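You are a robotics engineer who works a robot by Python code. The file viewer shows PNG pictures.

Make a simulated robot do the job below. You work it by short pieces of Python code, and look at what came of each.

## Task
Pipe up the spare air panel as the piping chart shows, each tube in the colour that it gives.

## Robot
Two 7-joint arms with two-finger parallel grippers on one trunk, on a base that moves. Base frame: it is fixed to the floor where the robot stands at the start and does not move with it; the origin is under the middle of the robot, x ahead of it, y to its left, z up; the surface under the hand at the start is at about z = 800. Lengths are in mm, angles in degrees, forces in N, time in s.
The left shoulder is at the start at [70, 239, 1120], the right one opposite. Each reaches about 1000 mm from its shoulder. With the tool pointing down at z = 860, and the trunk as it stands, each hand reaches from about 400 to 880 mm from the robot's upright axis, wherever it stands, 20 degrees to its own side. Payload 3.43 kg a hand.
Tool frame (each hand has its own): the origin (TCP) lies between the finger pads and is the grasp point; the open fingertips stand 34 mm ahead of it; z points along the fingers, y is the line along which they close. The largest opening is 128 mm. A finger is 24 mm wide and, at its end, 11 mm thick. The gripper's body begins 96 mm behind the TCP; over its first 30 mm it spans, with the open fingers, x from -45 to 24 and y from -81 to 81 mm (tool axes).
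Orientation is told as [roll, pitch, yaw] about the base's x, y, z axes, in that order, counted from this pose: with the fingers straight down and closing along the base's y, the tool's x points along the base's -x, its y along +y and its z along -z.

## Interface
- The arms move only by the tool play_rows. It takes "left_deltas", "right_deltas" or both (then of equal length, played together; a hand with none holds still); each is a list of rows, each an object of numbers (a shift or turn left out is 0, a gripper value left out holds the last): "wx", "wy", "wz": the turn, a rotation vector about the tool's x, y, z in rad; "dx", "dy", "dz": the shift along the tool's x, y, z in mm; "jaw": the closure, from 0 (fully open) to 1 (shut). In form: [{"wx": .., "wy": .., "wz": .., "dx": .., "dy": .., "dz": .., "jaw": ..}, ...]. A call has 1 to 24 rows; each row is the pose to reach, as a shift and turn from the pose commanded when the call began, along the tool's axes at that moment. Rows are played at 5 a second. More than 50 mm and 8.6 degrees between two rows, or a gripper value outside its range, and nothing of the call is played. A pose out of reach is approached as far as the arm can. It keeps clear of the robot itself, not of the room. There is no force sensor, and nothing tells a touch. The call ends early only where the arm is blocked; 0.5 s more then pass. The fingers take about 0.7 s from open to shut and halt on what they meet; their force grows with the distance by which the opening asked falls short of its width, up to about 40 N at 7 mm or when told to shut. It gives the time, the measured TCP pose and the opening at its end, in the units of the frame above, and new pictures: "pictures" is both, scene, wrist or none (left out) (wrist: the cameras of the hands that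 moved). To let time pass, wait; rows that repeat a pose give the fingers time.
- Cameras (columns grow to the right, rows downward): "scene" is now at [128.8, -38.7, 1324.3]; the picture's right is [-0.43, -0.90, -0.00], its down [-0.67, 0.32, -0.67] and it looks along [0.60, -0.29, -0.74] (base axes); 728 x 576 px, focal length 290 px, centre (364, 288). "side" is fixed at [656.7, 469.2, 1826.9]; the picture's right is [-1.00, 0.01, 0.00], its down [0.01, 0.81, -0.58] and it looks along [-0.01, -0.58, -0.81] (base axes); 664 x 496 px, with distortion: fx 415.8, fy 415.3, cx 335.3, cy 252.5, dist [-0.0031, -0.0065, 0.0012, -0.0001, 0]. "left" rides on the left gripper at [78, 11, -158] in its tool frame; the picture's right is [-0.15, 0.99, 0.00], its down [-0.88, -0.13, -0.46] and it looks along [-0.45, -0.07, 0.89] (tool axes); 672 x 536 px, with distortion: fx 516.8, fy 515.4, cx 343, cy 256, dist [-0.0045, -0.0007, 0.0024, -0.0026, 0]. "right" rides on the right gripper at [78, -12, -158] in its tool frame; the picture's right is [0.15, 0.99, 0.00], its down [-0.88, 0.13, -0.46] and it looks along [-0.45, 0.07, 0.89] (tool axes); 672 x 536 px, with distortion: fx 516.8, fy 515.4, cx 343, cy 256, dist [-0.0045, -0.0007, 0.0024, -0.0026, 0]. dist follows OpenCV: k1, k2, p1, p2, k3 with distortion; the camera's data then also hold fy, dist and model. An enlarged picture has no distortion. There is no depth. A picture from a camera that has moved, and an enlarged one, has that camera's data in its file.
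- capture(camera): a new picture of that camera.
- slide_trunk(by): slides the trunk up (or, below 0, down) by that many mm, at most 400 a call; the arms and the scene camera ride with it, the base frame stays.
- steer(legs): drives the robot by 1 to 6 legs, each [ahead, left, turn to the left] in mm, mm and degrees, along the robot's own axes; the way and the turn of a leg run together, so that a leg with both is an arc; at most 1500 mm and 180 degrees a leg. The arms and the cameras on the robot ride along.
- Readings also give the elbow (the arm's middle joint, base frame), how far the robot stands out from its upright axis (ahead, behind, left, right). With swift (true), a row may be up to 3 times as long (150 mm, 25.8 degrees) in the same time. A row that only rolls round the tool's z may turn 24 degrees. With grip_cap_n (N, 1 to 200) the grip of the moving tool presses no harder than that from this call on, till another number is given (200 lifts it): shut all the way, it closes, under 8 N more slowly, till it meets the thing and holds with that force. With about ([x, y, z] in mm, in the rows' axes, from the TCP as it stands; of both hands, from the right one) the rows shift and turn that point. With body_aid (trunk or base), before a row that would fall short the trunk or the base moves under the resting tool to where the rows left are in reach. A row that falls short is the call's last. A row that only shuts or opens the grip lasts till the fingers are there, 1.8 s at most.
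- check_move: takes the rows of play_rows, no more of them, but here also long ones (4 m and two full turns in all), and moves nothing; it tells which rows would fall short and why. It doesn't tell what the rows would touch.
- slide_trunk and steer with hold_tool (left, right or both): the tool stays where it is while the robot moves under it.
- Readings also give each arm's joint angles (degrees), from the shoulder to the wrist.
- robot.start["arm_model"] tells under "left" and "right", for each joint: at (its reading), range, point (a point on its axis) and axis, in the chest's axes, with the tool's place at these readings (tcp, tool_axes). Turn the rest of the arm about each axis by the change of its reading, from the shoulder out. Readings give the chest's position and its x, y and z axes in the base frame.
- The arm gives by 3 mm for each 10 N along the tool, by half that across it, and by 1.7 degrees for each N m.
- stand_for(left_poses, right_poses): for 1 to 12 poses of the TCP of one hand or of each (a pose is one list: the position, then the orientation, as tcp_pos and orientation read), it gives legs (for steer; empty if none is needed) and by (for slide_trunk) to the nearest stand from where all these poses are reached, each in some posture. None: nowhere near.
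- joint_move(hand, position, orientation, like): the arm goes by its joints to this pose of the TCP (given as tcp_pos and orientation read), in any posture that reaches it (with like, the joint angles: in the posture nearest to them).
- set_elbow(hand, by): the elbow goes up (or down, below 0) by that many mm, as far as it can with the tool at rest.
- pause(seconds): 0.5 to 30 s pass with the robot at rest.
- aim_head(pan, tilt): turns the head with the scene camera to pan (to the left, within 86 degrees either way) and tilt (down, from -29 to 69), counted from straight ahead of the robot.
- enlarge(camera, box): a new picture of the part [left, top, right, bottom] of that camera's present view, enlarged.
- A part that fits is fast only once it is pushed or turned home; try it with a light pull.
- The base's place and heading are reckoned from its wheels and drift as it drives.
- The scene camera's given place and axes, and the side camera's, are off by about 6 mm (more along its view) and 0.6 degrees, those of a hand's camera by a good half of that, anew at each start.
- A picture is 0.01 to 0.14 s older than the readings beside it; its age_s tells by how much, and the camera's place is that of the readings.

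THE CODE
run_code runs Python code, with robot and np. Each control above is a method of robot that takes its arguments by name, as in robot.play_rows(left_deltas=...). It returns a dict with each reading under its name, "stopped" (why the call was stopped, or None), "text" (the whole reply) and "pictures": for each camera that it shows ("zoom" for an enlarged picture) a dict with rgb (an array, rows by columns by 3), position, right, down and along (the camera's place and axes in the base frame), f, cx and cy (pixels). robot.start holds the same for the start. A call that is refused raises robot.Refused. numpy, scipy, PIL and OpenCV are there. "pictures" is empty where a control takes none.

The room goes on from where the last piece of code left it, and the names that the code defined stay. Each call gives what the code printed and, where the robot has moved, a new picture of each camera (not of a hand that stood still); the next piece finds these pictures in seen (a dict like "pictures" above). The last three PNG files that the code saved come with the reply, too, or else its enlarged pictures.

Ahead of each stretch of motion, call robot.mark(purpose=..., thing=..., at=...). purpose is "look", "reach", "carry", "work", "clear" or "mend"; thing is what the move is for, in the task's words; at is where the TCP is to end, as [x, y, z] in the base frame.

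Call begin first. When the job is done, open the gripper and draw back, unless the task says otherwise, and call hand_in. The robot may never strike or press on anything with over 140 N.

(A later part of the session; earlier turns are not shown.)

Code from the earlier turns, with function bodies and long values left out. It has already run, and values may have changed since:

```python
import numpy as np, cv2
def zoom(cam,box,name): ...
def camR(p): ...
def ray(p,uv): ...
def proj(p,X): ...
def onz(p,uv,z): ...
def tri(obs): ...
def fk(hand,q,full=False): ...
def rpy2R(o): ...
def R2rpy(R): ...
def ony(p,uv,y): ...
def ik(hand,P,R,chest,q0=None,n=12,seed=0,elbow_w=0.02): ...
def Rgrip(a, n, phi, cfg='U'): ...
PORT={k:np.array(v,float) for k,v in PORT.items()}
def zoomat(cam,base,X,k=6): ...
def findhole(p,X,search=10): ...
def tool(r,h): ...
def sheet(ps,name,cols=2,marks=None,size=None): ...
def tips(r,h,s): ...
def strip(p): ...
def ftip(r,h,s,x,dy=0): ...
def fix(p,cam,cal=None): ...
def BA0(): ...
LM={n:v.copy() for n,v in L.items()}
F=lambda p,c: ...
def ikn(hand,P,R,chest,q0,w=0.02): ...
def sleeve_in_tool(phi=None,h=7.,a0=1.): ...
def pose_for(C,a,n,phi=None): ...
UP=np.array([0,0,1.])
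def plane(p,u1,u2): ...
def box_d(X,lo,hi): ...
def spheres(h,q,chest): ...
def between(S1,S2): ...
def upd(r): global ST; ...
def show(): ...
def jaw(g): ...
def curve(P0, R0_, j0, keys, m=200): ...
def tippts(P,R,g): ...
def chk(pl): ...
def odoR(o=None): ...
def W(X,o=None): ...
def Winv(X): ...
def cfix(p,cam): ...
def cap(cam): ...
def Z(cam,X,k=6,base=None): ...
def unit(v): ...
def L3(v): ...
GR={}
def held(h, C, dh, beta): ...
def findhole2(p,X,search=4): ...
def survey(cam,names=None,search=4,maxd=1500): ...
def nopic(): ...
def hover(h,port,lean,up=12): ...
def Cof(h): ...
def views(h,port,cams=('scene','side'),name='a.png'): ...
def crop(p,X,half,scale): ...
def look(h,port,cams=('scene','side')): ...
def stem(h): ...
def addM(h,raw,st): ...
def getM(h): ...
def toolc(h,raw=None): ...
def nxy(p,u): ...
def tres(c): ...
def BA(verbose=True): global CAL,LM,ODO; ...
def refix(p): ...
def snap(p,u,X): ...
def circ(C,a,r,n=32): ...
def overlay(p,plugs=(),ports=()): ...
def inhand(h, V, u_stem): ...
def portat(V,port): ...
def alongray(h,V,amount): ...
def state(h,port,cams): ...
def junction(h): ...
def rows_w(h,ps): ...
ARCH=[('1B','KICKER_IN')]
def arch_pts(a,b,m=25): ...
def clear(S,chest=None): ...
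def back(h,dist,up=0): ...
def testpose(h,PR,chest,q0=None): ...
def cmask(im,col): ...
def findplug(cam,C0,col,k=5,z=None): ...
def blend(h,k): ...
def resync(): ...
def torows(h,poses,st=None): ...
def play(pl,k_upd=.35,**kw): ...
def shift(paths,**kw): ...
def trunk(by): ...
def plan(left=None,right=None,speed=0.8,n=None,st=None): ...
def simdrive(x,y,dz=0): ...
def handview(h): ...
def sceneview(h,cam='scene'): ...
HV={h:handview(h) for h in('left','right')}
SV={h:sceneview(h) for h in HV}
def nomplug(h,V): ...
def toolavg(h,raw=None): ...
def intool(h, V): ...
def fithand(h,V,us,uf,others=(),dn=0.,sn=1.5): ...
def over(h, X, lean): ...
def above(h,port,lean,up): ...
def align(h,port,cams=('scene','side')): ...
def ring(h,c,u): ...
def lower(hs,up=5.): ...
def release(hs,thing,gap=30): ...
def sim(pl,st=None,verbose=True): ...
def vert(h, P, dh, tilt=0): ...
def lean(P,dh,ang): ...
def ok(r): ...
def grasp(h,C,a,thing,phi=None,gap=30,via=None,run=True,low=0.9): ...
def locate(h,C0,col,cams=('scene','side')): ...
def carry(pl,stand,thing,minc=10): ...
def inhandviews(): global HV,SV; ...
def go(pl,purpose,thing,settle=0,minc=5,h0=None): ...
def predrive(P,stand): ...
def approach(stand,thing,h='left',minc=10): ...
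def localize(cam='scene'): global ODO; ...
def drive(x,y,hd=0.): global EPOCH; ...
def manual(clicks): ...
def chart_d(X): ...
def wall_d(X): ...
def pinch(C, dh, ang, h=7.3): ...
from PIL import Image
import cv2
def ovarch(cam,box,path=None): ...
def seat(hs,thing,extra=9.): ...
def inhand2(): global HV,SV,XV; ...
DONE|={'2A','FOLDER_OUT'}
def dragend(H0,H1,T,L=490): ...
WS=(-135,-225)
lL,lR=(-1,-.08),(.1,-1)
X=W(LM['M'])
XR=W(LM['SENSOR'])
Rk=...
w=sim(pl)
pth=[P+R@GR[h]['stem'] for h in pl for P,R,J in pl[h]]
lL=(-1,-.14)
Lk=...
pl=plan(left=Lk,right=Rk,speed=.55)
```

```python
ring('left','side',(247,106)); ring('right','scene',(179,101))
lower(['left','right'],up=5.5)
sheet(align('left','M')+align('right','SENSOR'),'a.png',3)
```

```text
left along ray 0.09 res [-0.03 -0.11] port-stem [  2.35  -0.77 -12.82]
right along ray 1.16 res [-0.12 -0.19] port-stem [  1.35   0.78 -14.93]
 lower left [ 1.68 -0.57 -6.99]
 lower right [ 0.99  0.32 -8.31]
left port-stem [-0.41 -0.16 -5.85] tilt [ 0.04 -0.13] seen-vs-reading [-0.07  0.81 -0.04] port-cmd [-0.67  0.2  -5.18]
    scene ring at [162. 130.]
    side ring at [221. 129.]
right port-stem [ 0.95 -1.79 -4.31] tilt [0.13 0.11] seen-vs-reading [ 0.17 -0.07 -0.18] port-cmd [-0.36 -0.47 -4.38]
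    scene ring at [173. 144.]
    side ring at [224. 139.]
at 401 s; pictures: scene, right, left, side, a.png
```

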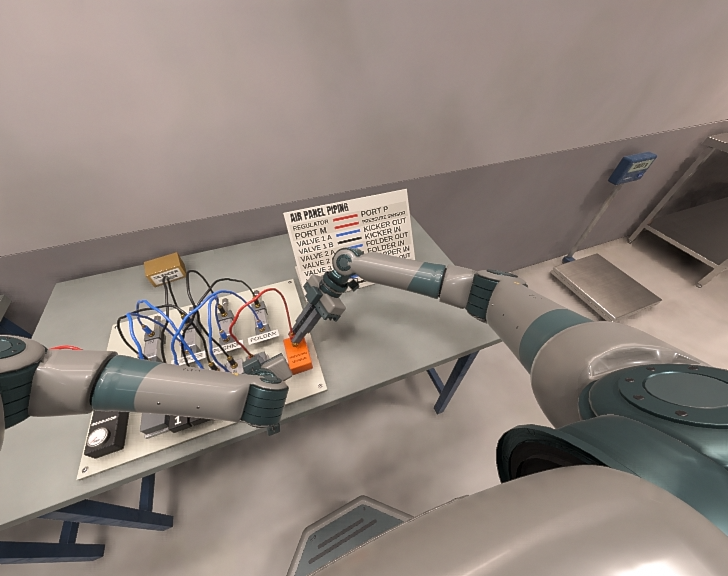

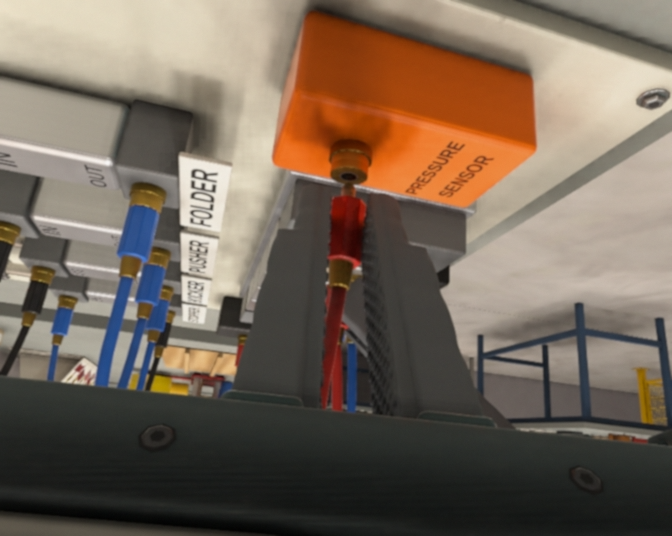

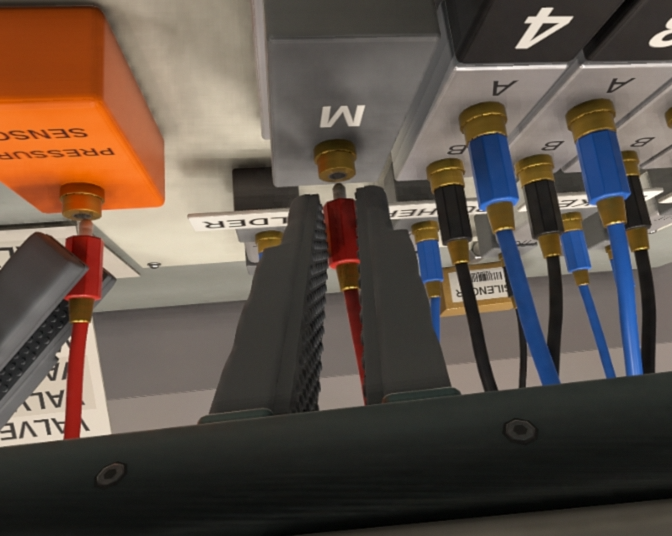

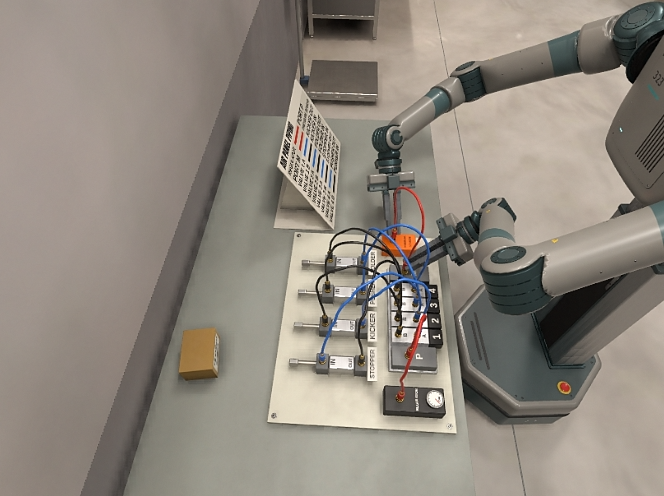

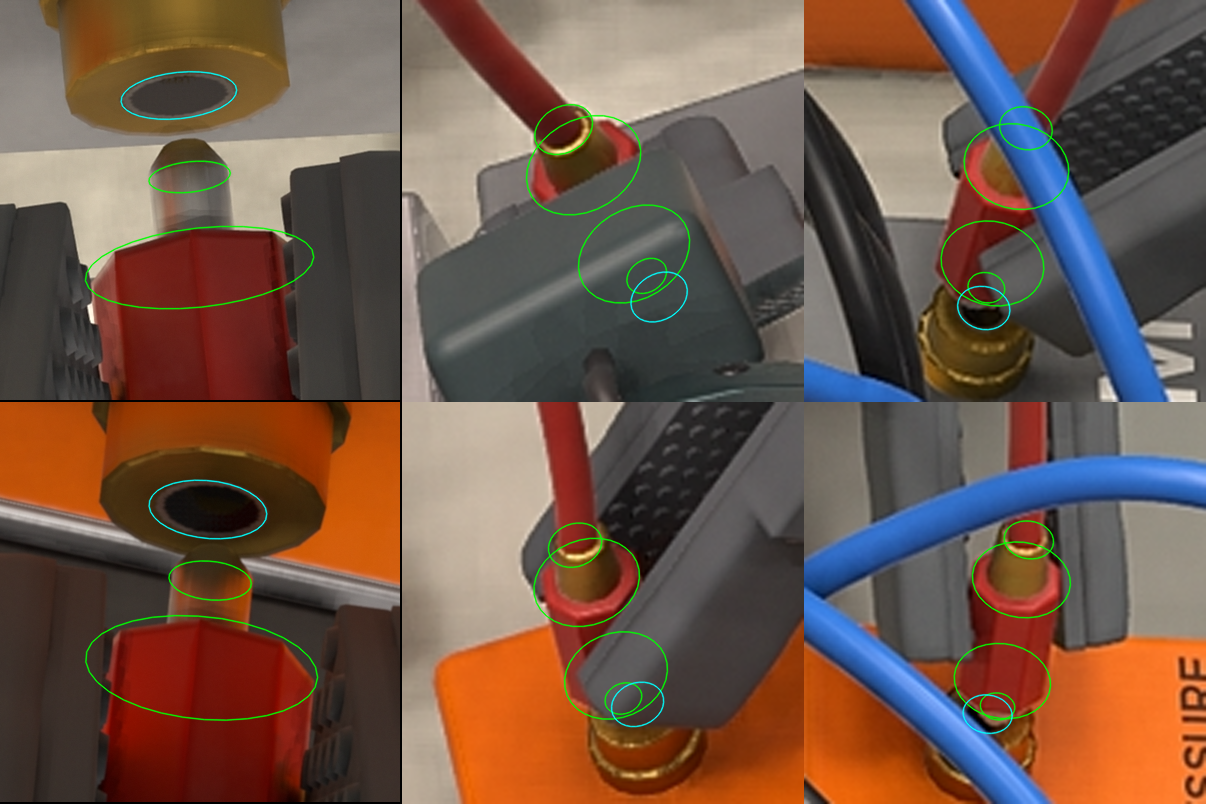

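```python
ring('right','scene',(177,140))
sheet(seat(['left','right'],'red tube into port M and the pressure sensor'),'a.png',2)
```

```text
right along ray -0.82 res [0.01 0.05] port-stem [ 0.83 -1.07 -4.69]
 seat left [-0.51 -0.02 -0.  ] -12.3
 seat right [ 0.32 -0.63 -0.  ] -11.4
left measured-cmd [-1.07  0.51  1.84] 13.2
right measured-cmd [-0.31 -0.56  0.41] 13.4
at 403 s; pictures: scene, right, left, side, a.png
```

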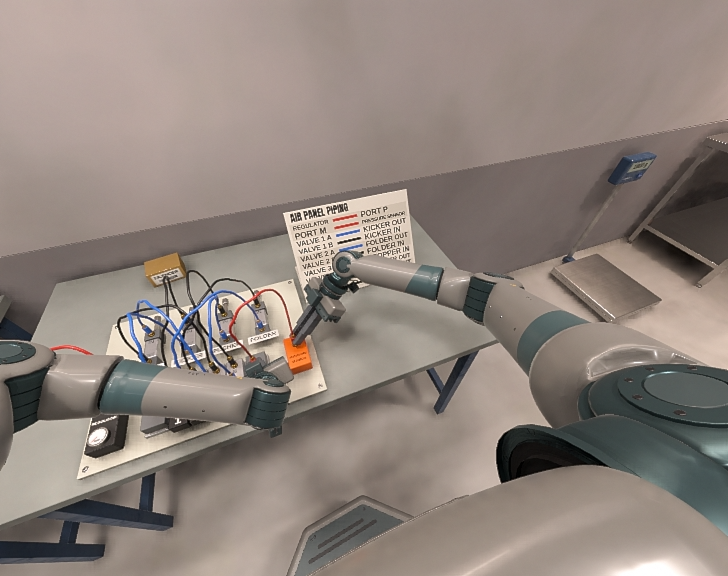

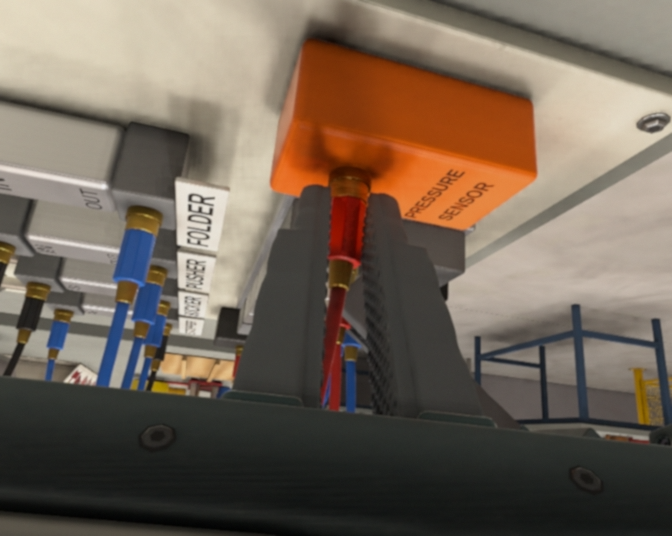

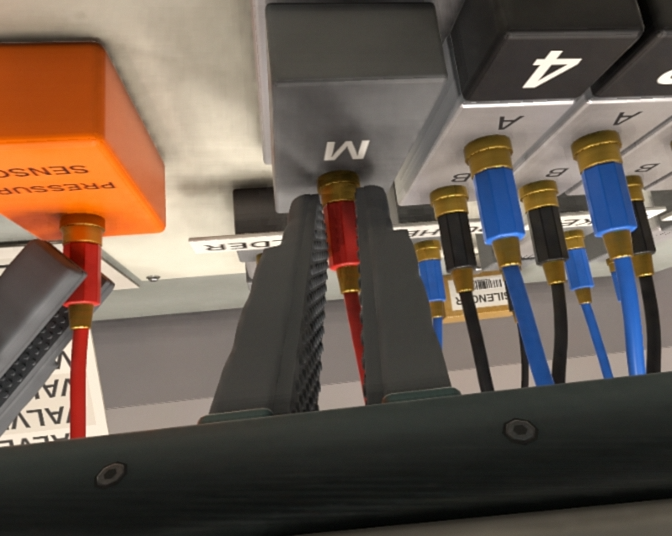

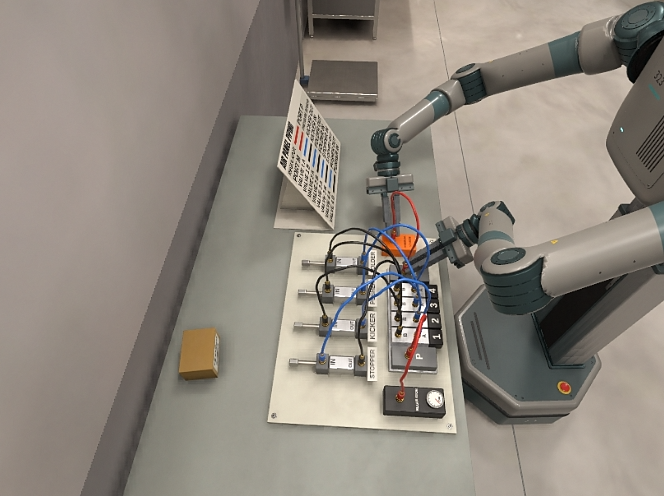

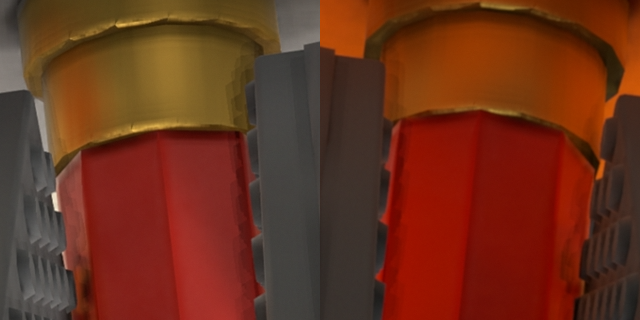

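```python
sheet(release(['left','right'],'red tube',gap=28),'a.png',2)
DONE|={'M','SENSOR'}; ARCH.append(('M','SENSOR'))
J=jaw(70)
Lk=[(*back('left',32),None),(*lean([362,-182,945],(-1,-.14),34),None),(*lean([290,-130,965],(-1,-.2),28),J)]
Rk=[(*back('right',38),None),(*lean([472,-385,965],(.1,-1),42),None),(*lean([490,-455,985],(0,-1),42),J)]
pl=plan(left=Lk,right=Rk); w=sim(pl); r=chk(pl); print({k:v for k,v in w.items() if v[0]<70})
```

```text
sim left 7 {'tip_panel': (5.0, 0), 'f_4A': (25.0, 0), 'f_M': (12.0, 0)} [  73.   23. -113.  137.   36. -101.  130.]
 sim right 7 {'tip_panel': (10.0, 0), 'f_M': (13.0, 0)} [ 50.  47. -58.  85. 102. -69. -66.]
 check: every row is in reach
{('left', 'ikerr'): (0, 0), ('left', 'lim'): (7, 6), ('left', 'tip_panel'): (5, 0), ('left', 'f_4B'): (45, 0), ('left', 'f_4A'): (25, 0), ('left', 'f_M'): (12, 0), ('left', 'chest'): (37, 6), ('left', '4A'): (65, 0), ('right', 'ikerr'): (0, 0), ('right', 'lim'): (45, 6), ('right', 'tip_panel'): (10, 0), ('right', 'f_M'): (13, 0), ('right', 'M'): (57, 0)}
at 404 s; pictures: scene, right, left, side, a.png
```

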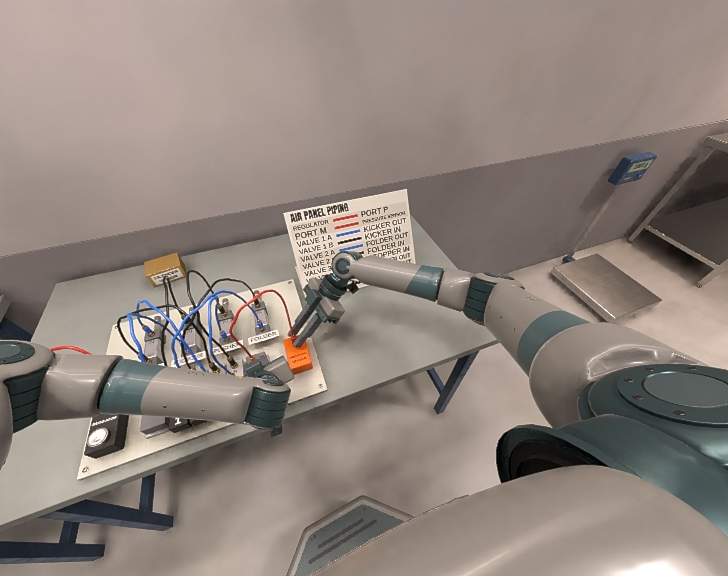

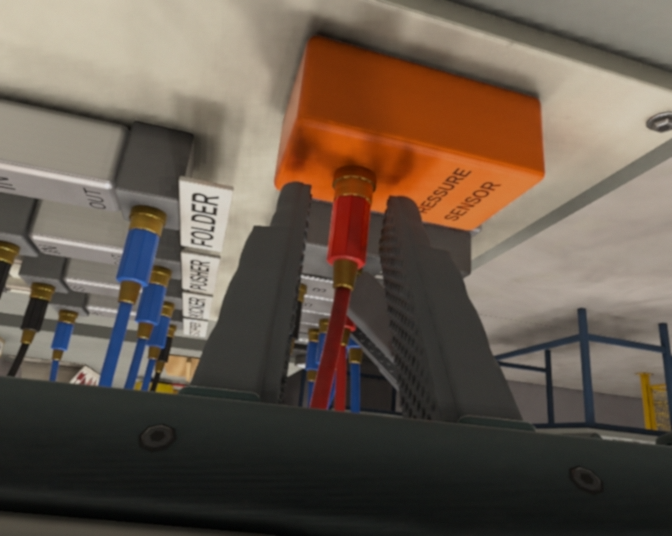

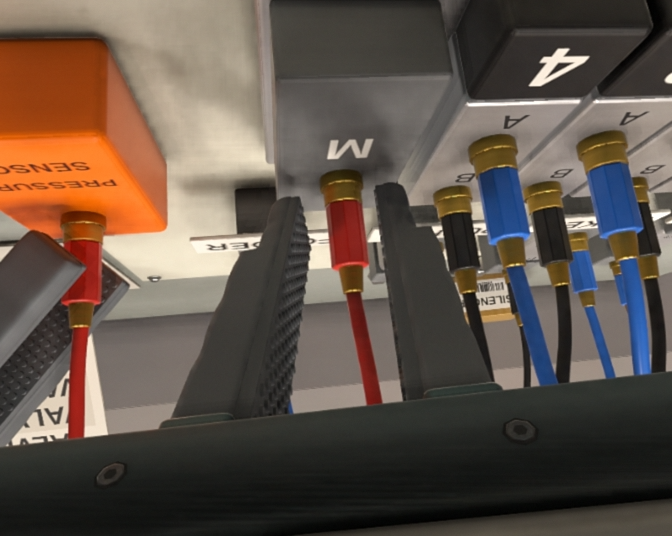

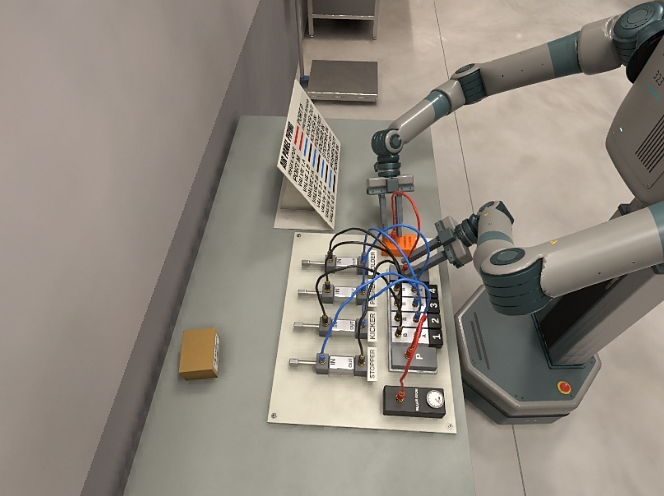

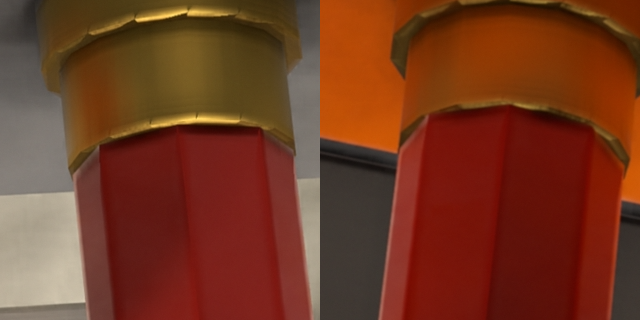

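```python
def allviews(cam,names):
    b=cap(cam); bb=cfix(b,cam); H_,W_=b['rgb'].shape[:2]; out=[]
    for n in names:
        X=W(LM[n])+UP*3; u=proj(bb,X)
        if not(8<u[0]<W_-8 and 8<u[1]<H_-8) or (X-bb['position'])@bb['along']<0: continue
        p=Z(cam,X,6,base=b); s=p['f']/np.linalg.norm(X-p['position']); v=crop(p,X,int(17*s),1)
        im=cv2.resize(v['rgb'],(240,240),interpolation=cv2.INTER_CUBIC)
        if cam in('left','right'): im=im[::-1,::-1].copy()
        cv2.putText(im,n,(4,18),0,.55,(0,255,0),2); out.append(im)
    return out
def grid(ims,name,cols=5):
    ims=ims+[np.zeros((240,240,3),np.uint8)]*(-len(ims)%cols)
    Image.fromarray(np.vstack([np.hstack(ims[i:i+cols]) for i in range(0,len(ims),cols)])).save(name)
names=list(PORT); print(names,set(names)-DONE)
V0=allviews('left',names)+allviews('right',names)
go(pl,'clear','red tube'); show()
grid(V0,'a.png',6); grid(allviews('left',names),'b.png'); grid(allviews('right',names),'c.png')
```

```text
['FOLDER_OUT', 'FOLDER_IN', 'PUSHER_OUT', 'PUSHER_IN', 'KICKER_OUT', 'KICKER_IN', 'STOPPER_OUT', 'STOPPER_IN', 'P', 'M', 'SENSOR', 'REG', '1B', '2B', '3B', '4B', '1A', '2A', '3A', '4A'] set()
 sim left 7 {'tip_panel': (5.0, 0), 'f_4A': (25.0, 0), 'f_M': (12.0, 0)} [  73.   23. -113.  137.   36. -101.  130.]
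 sim right 7 {'tip_panel': (10.0, 0), 'f_M': (13.0, 0)} [ 50.  47. -58.  85. 102. -69. -66.]
 check: every row is in reach
  left err [ 1.4 -0.7 -1. ] 0.21 gap 70.4
  right err [-2.7 -2.1  1.2] 0.22 gap 70.4
left [ 291.4 -130.7  964. ] [  0.1 -28.1  11.1] gap 70.4 q [  76.   22. -116.  137.   37.  -99.  132.] elb [ 320.  140. 1248.]
right [ 487.3 -457.1  986.2] [ -0.1 -42.2  90. ] gap 70.4 q [ 51.  48. -59.  87. 103. -68. -66.] elb [ 187. -770. 1185.]
base [-138.4, -226.9, 0.6] chest [-132.4, -231.8, 1363.1] t 406.5
at 407 s; pictures: scene, right, left, side, a.png, b.png, c.png
```

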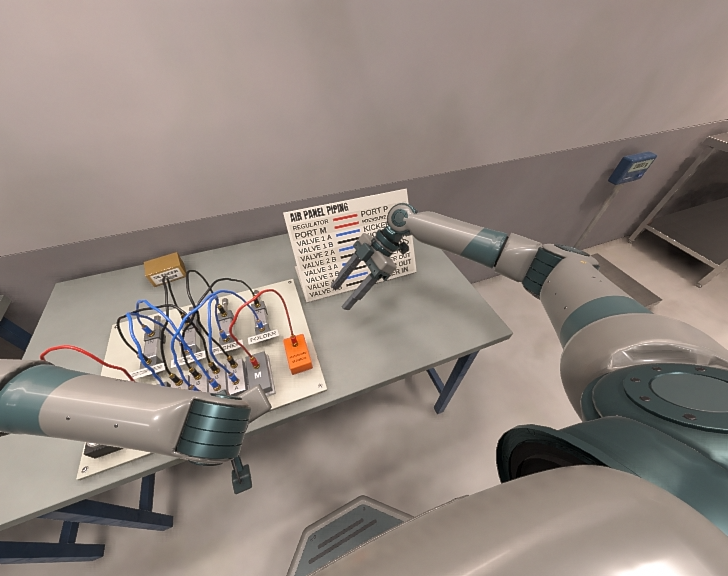

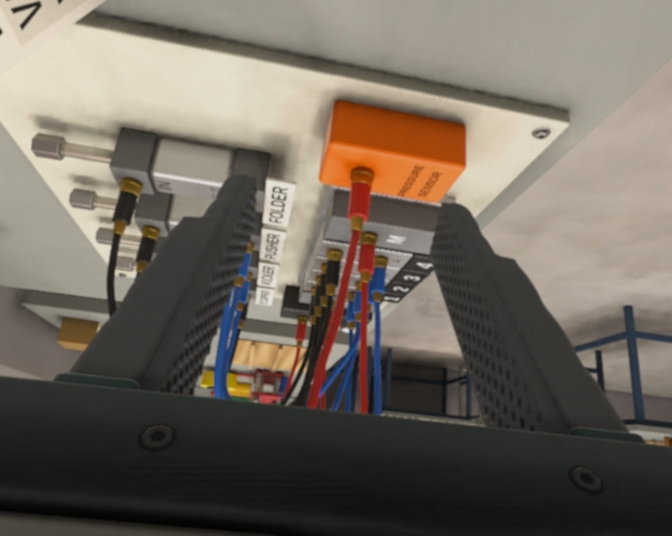

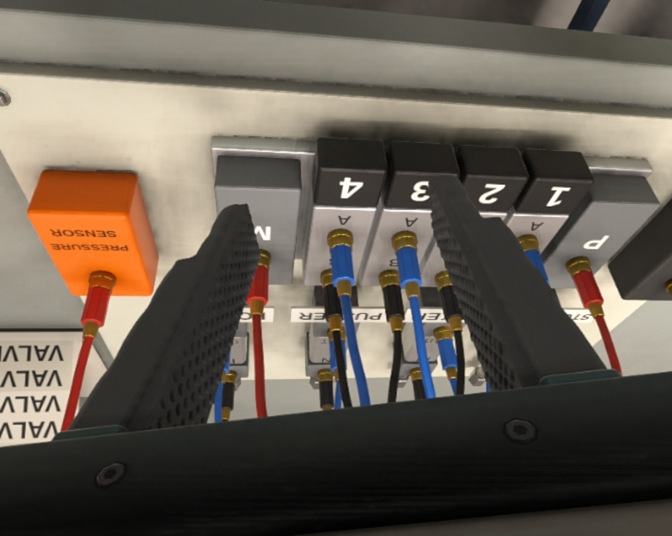

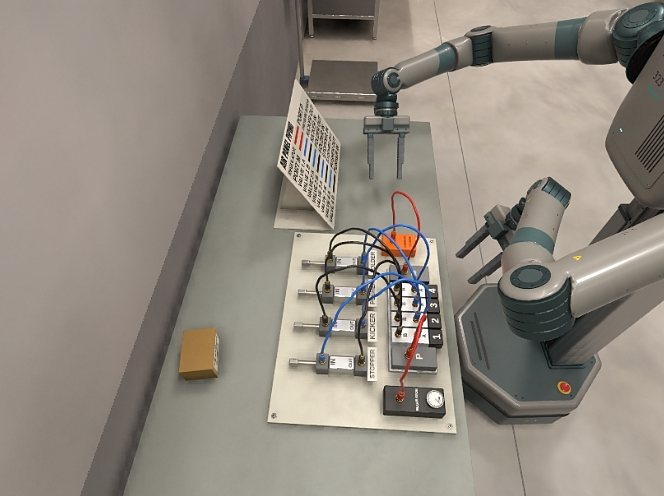

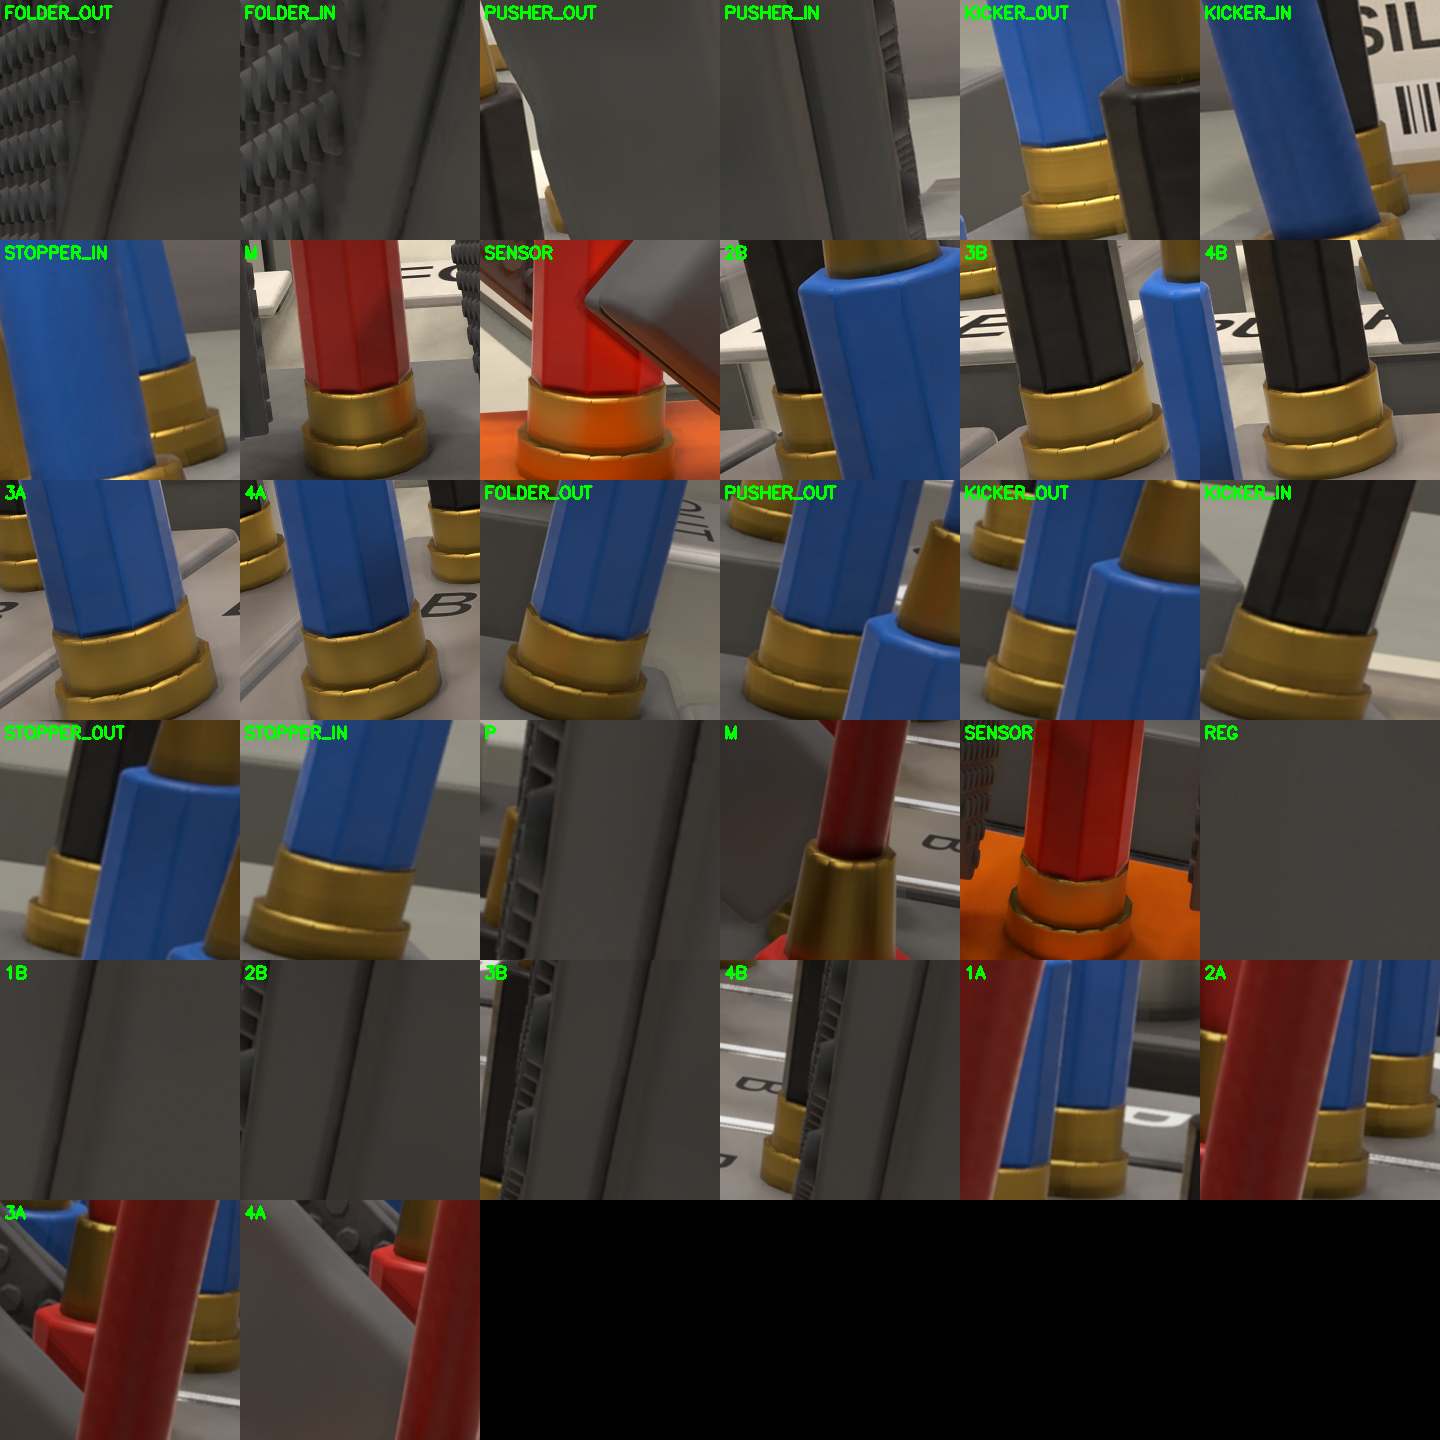

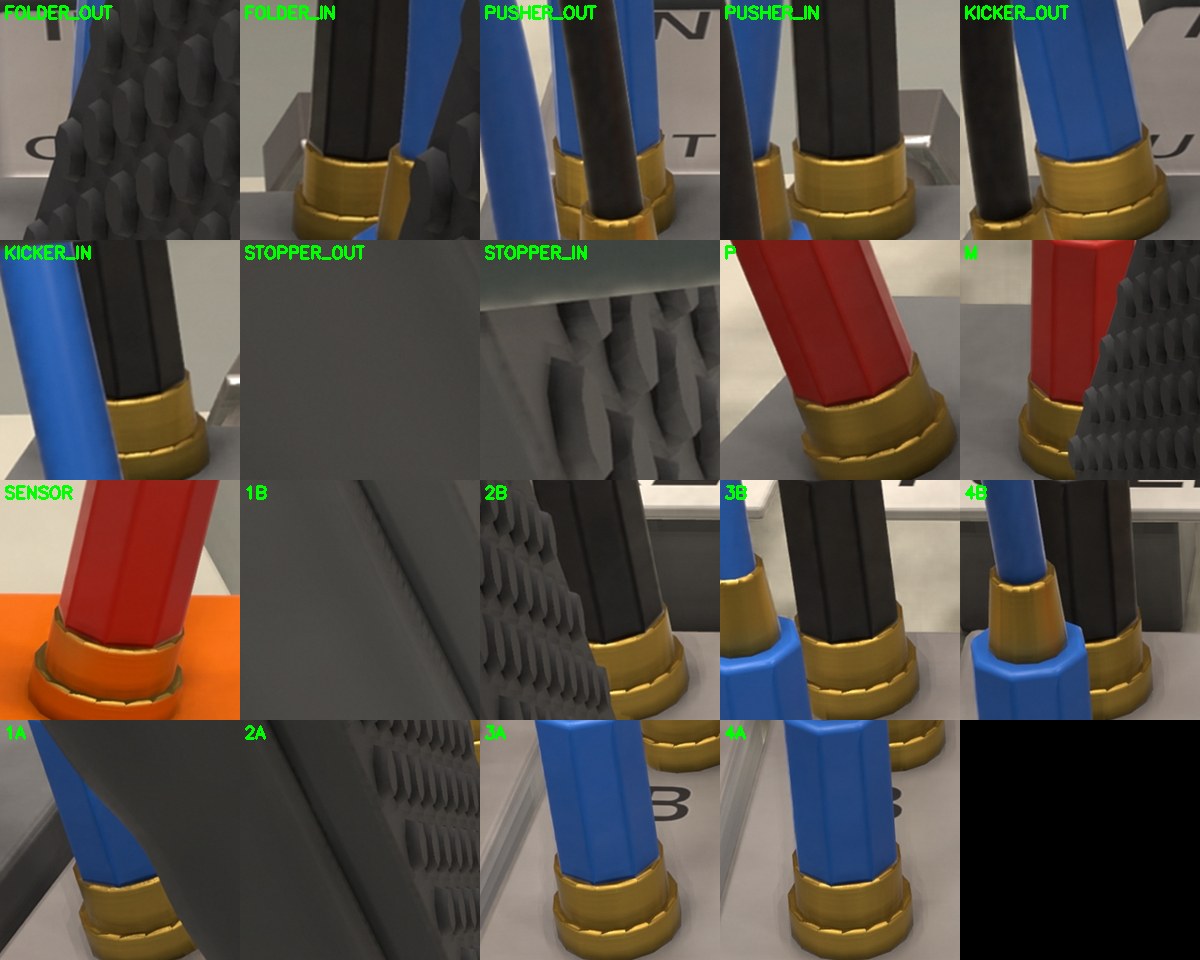

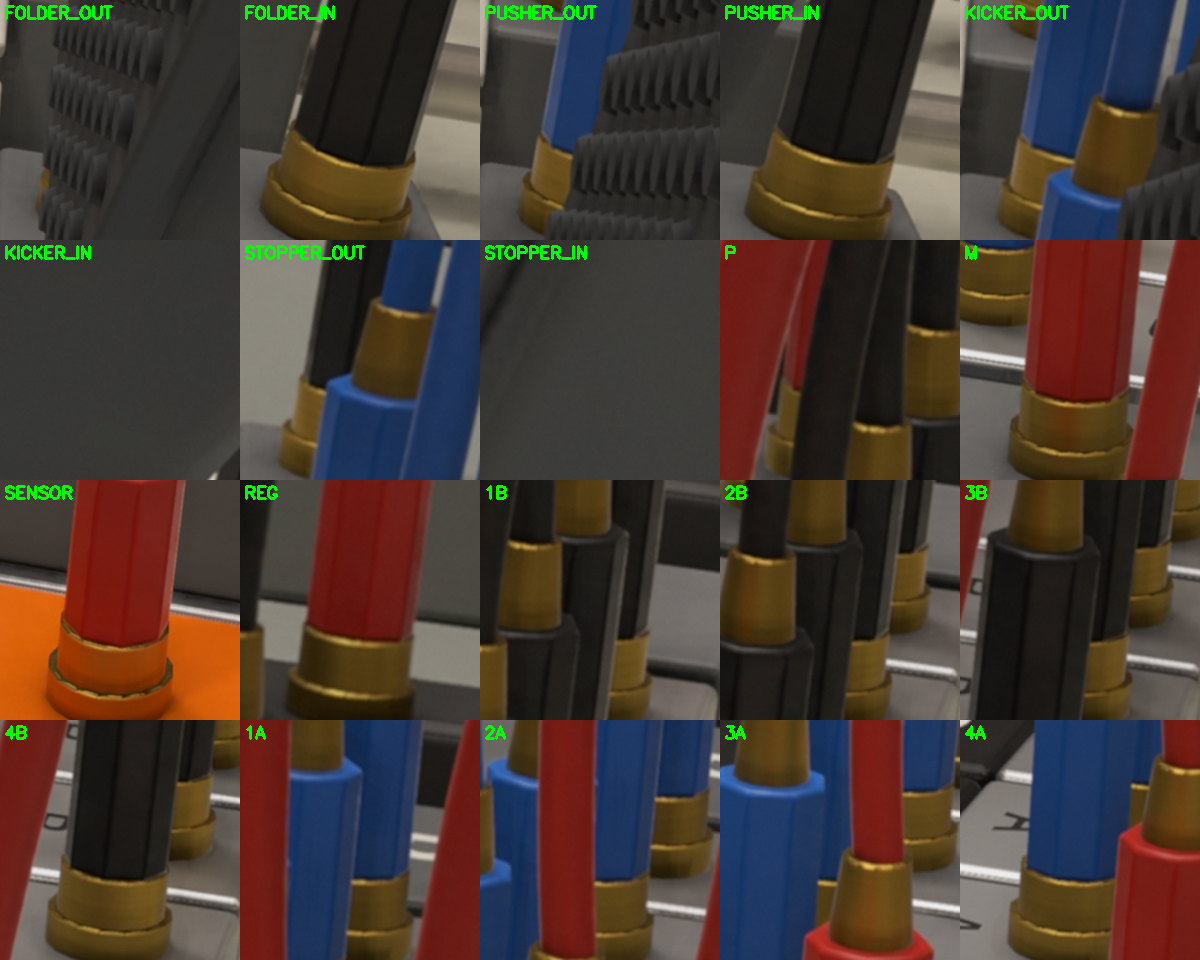

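```python
Image.fromarray(robot.enlarge(camera='side',box=[255,180,475,445])['pictures']['zoom']['rgb']).save('a.png')
Image.fromarray(robot.enlarge(camera='scene',box=[90,250,340,420])['pictures']['zoom']['rgb']).save('b.png')
Image.fromarray(np.rot90(robot.enlarge(camera='side',box=[255,75,365,235])['pictures']['zoom']['rgb'],-1).copy()).save('c.png')
```

```text
at 407 s; pictures: a.png, b.png, c.png
```

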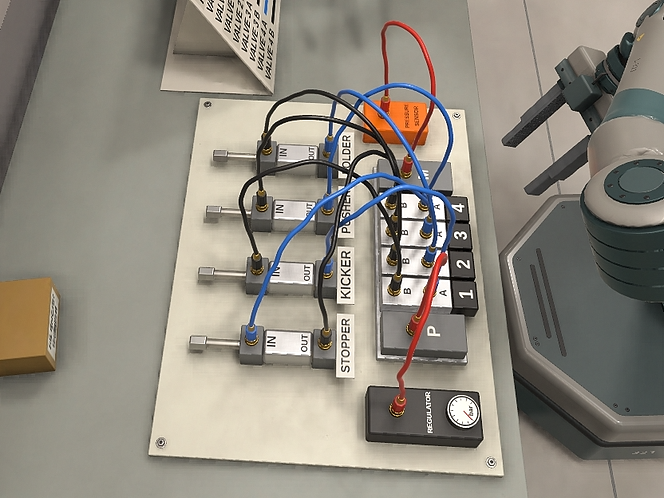

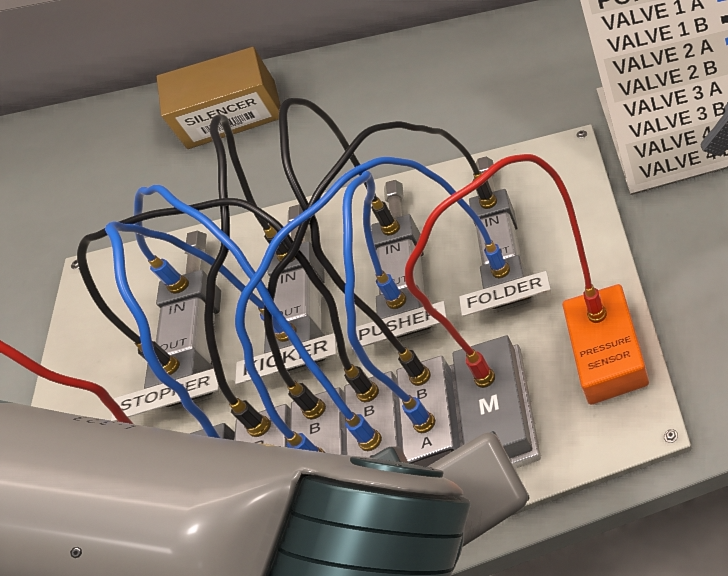

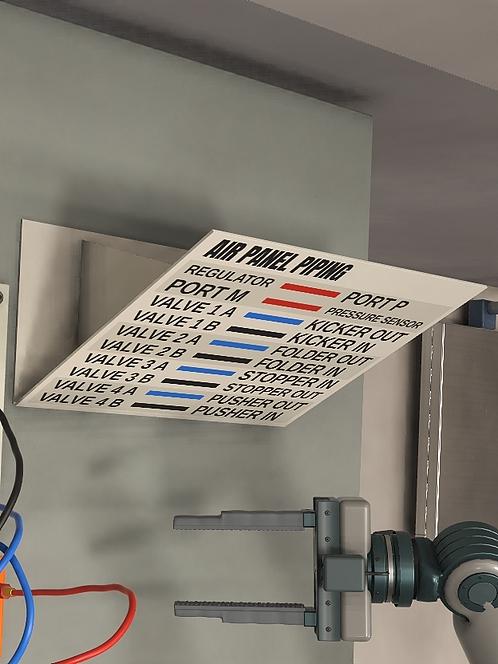

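Request:
hand_in()

```text
Handed in.
```

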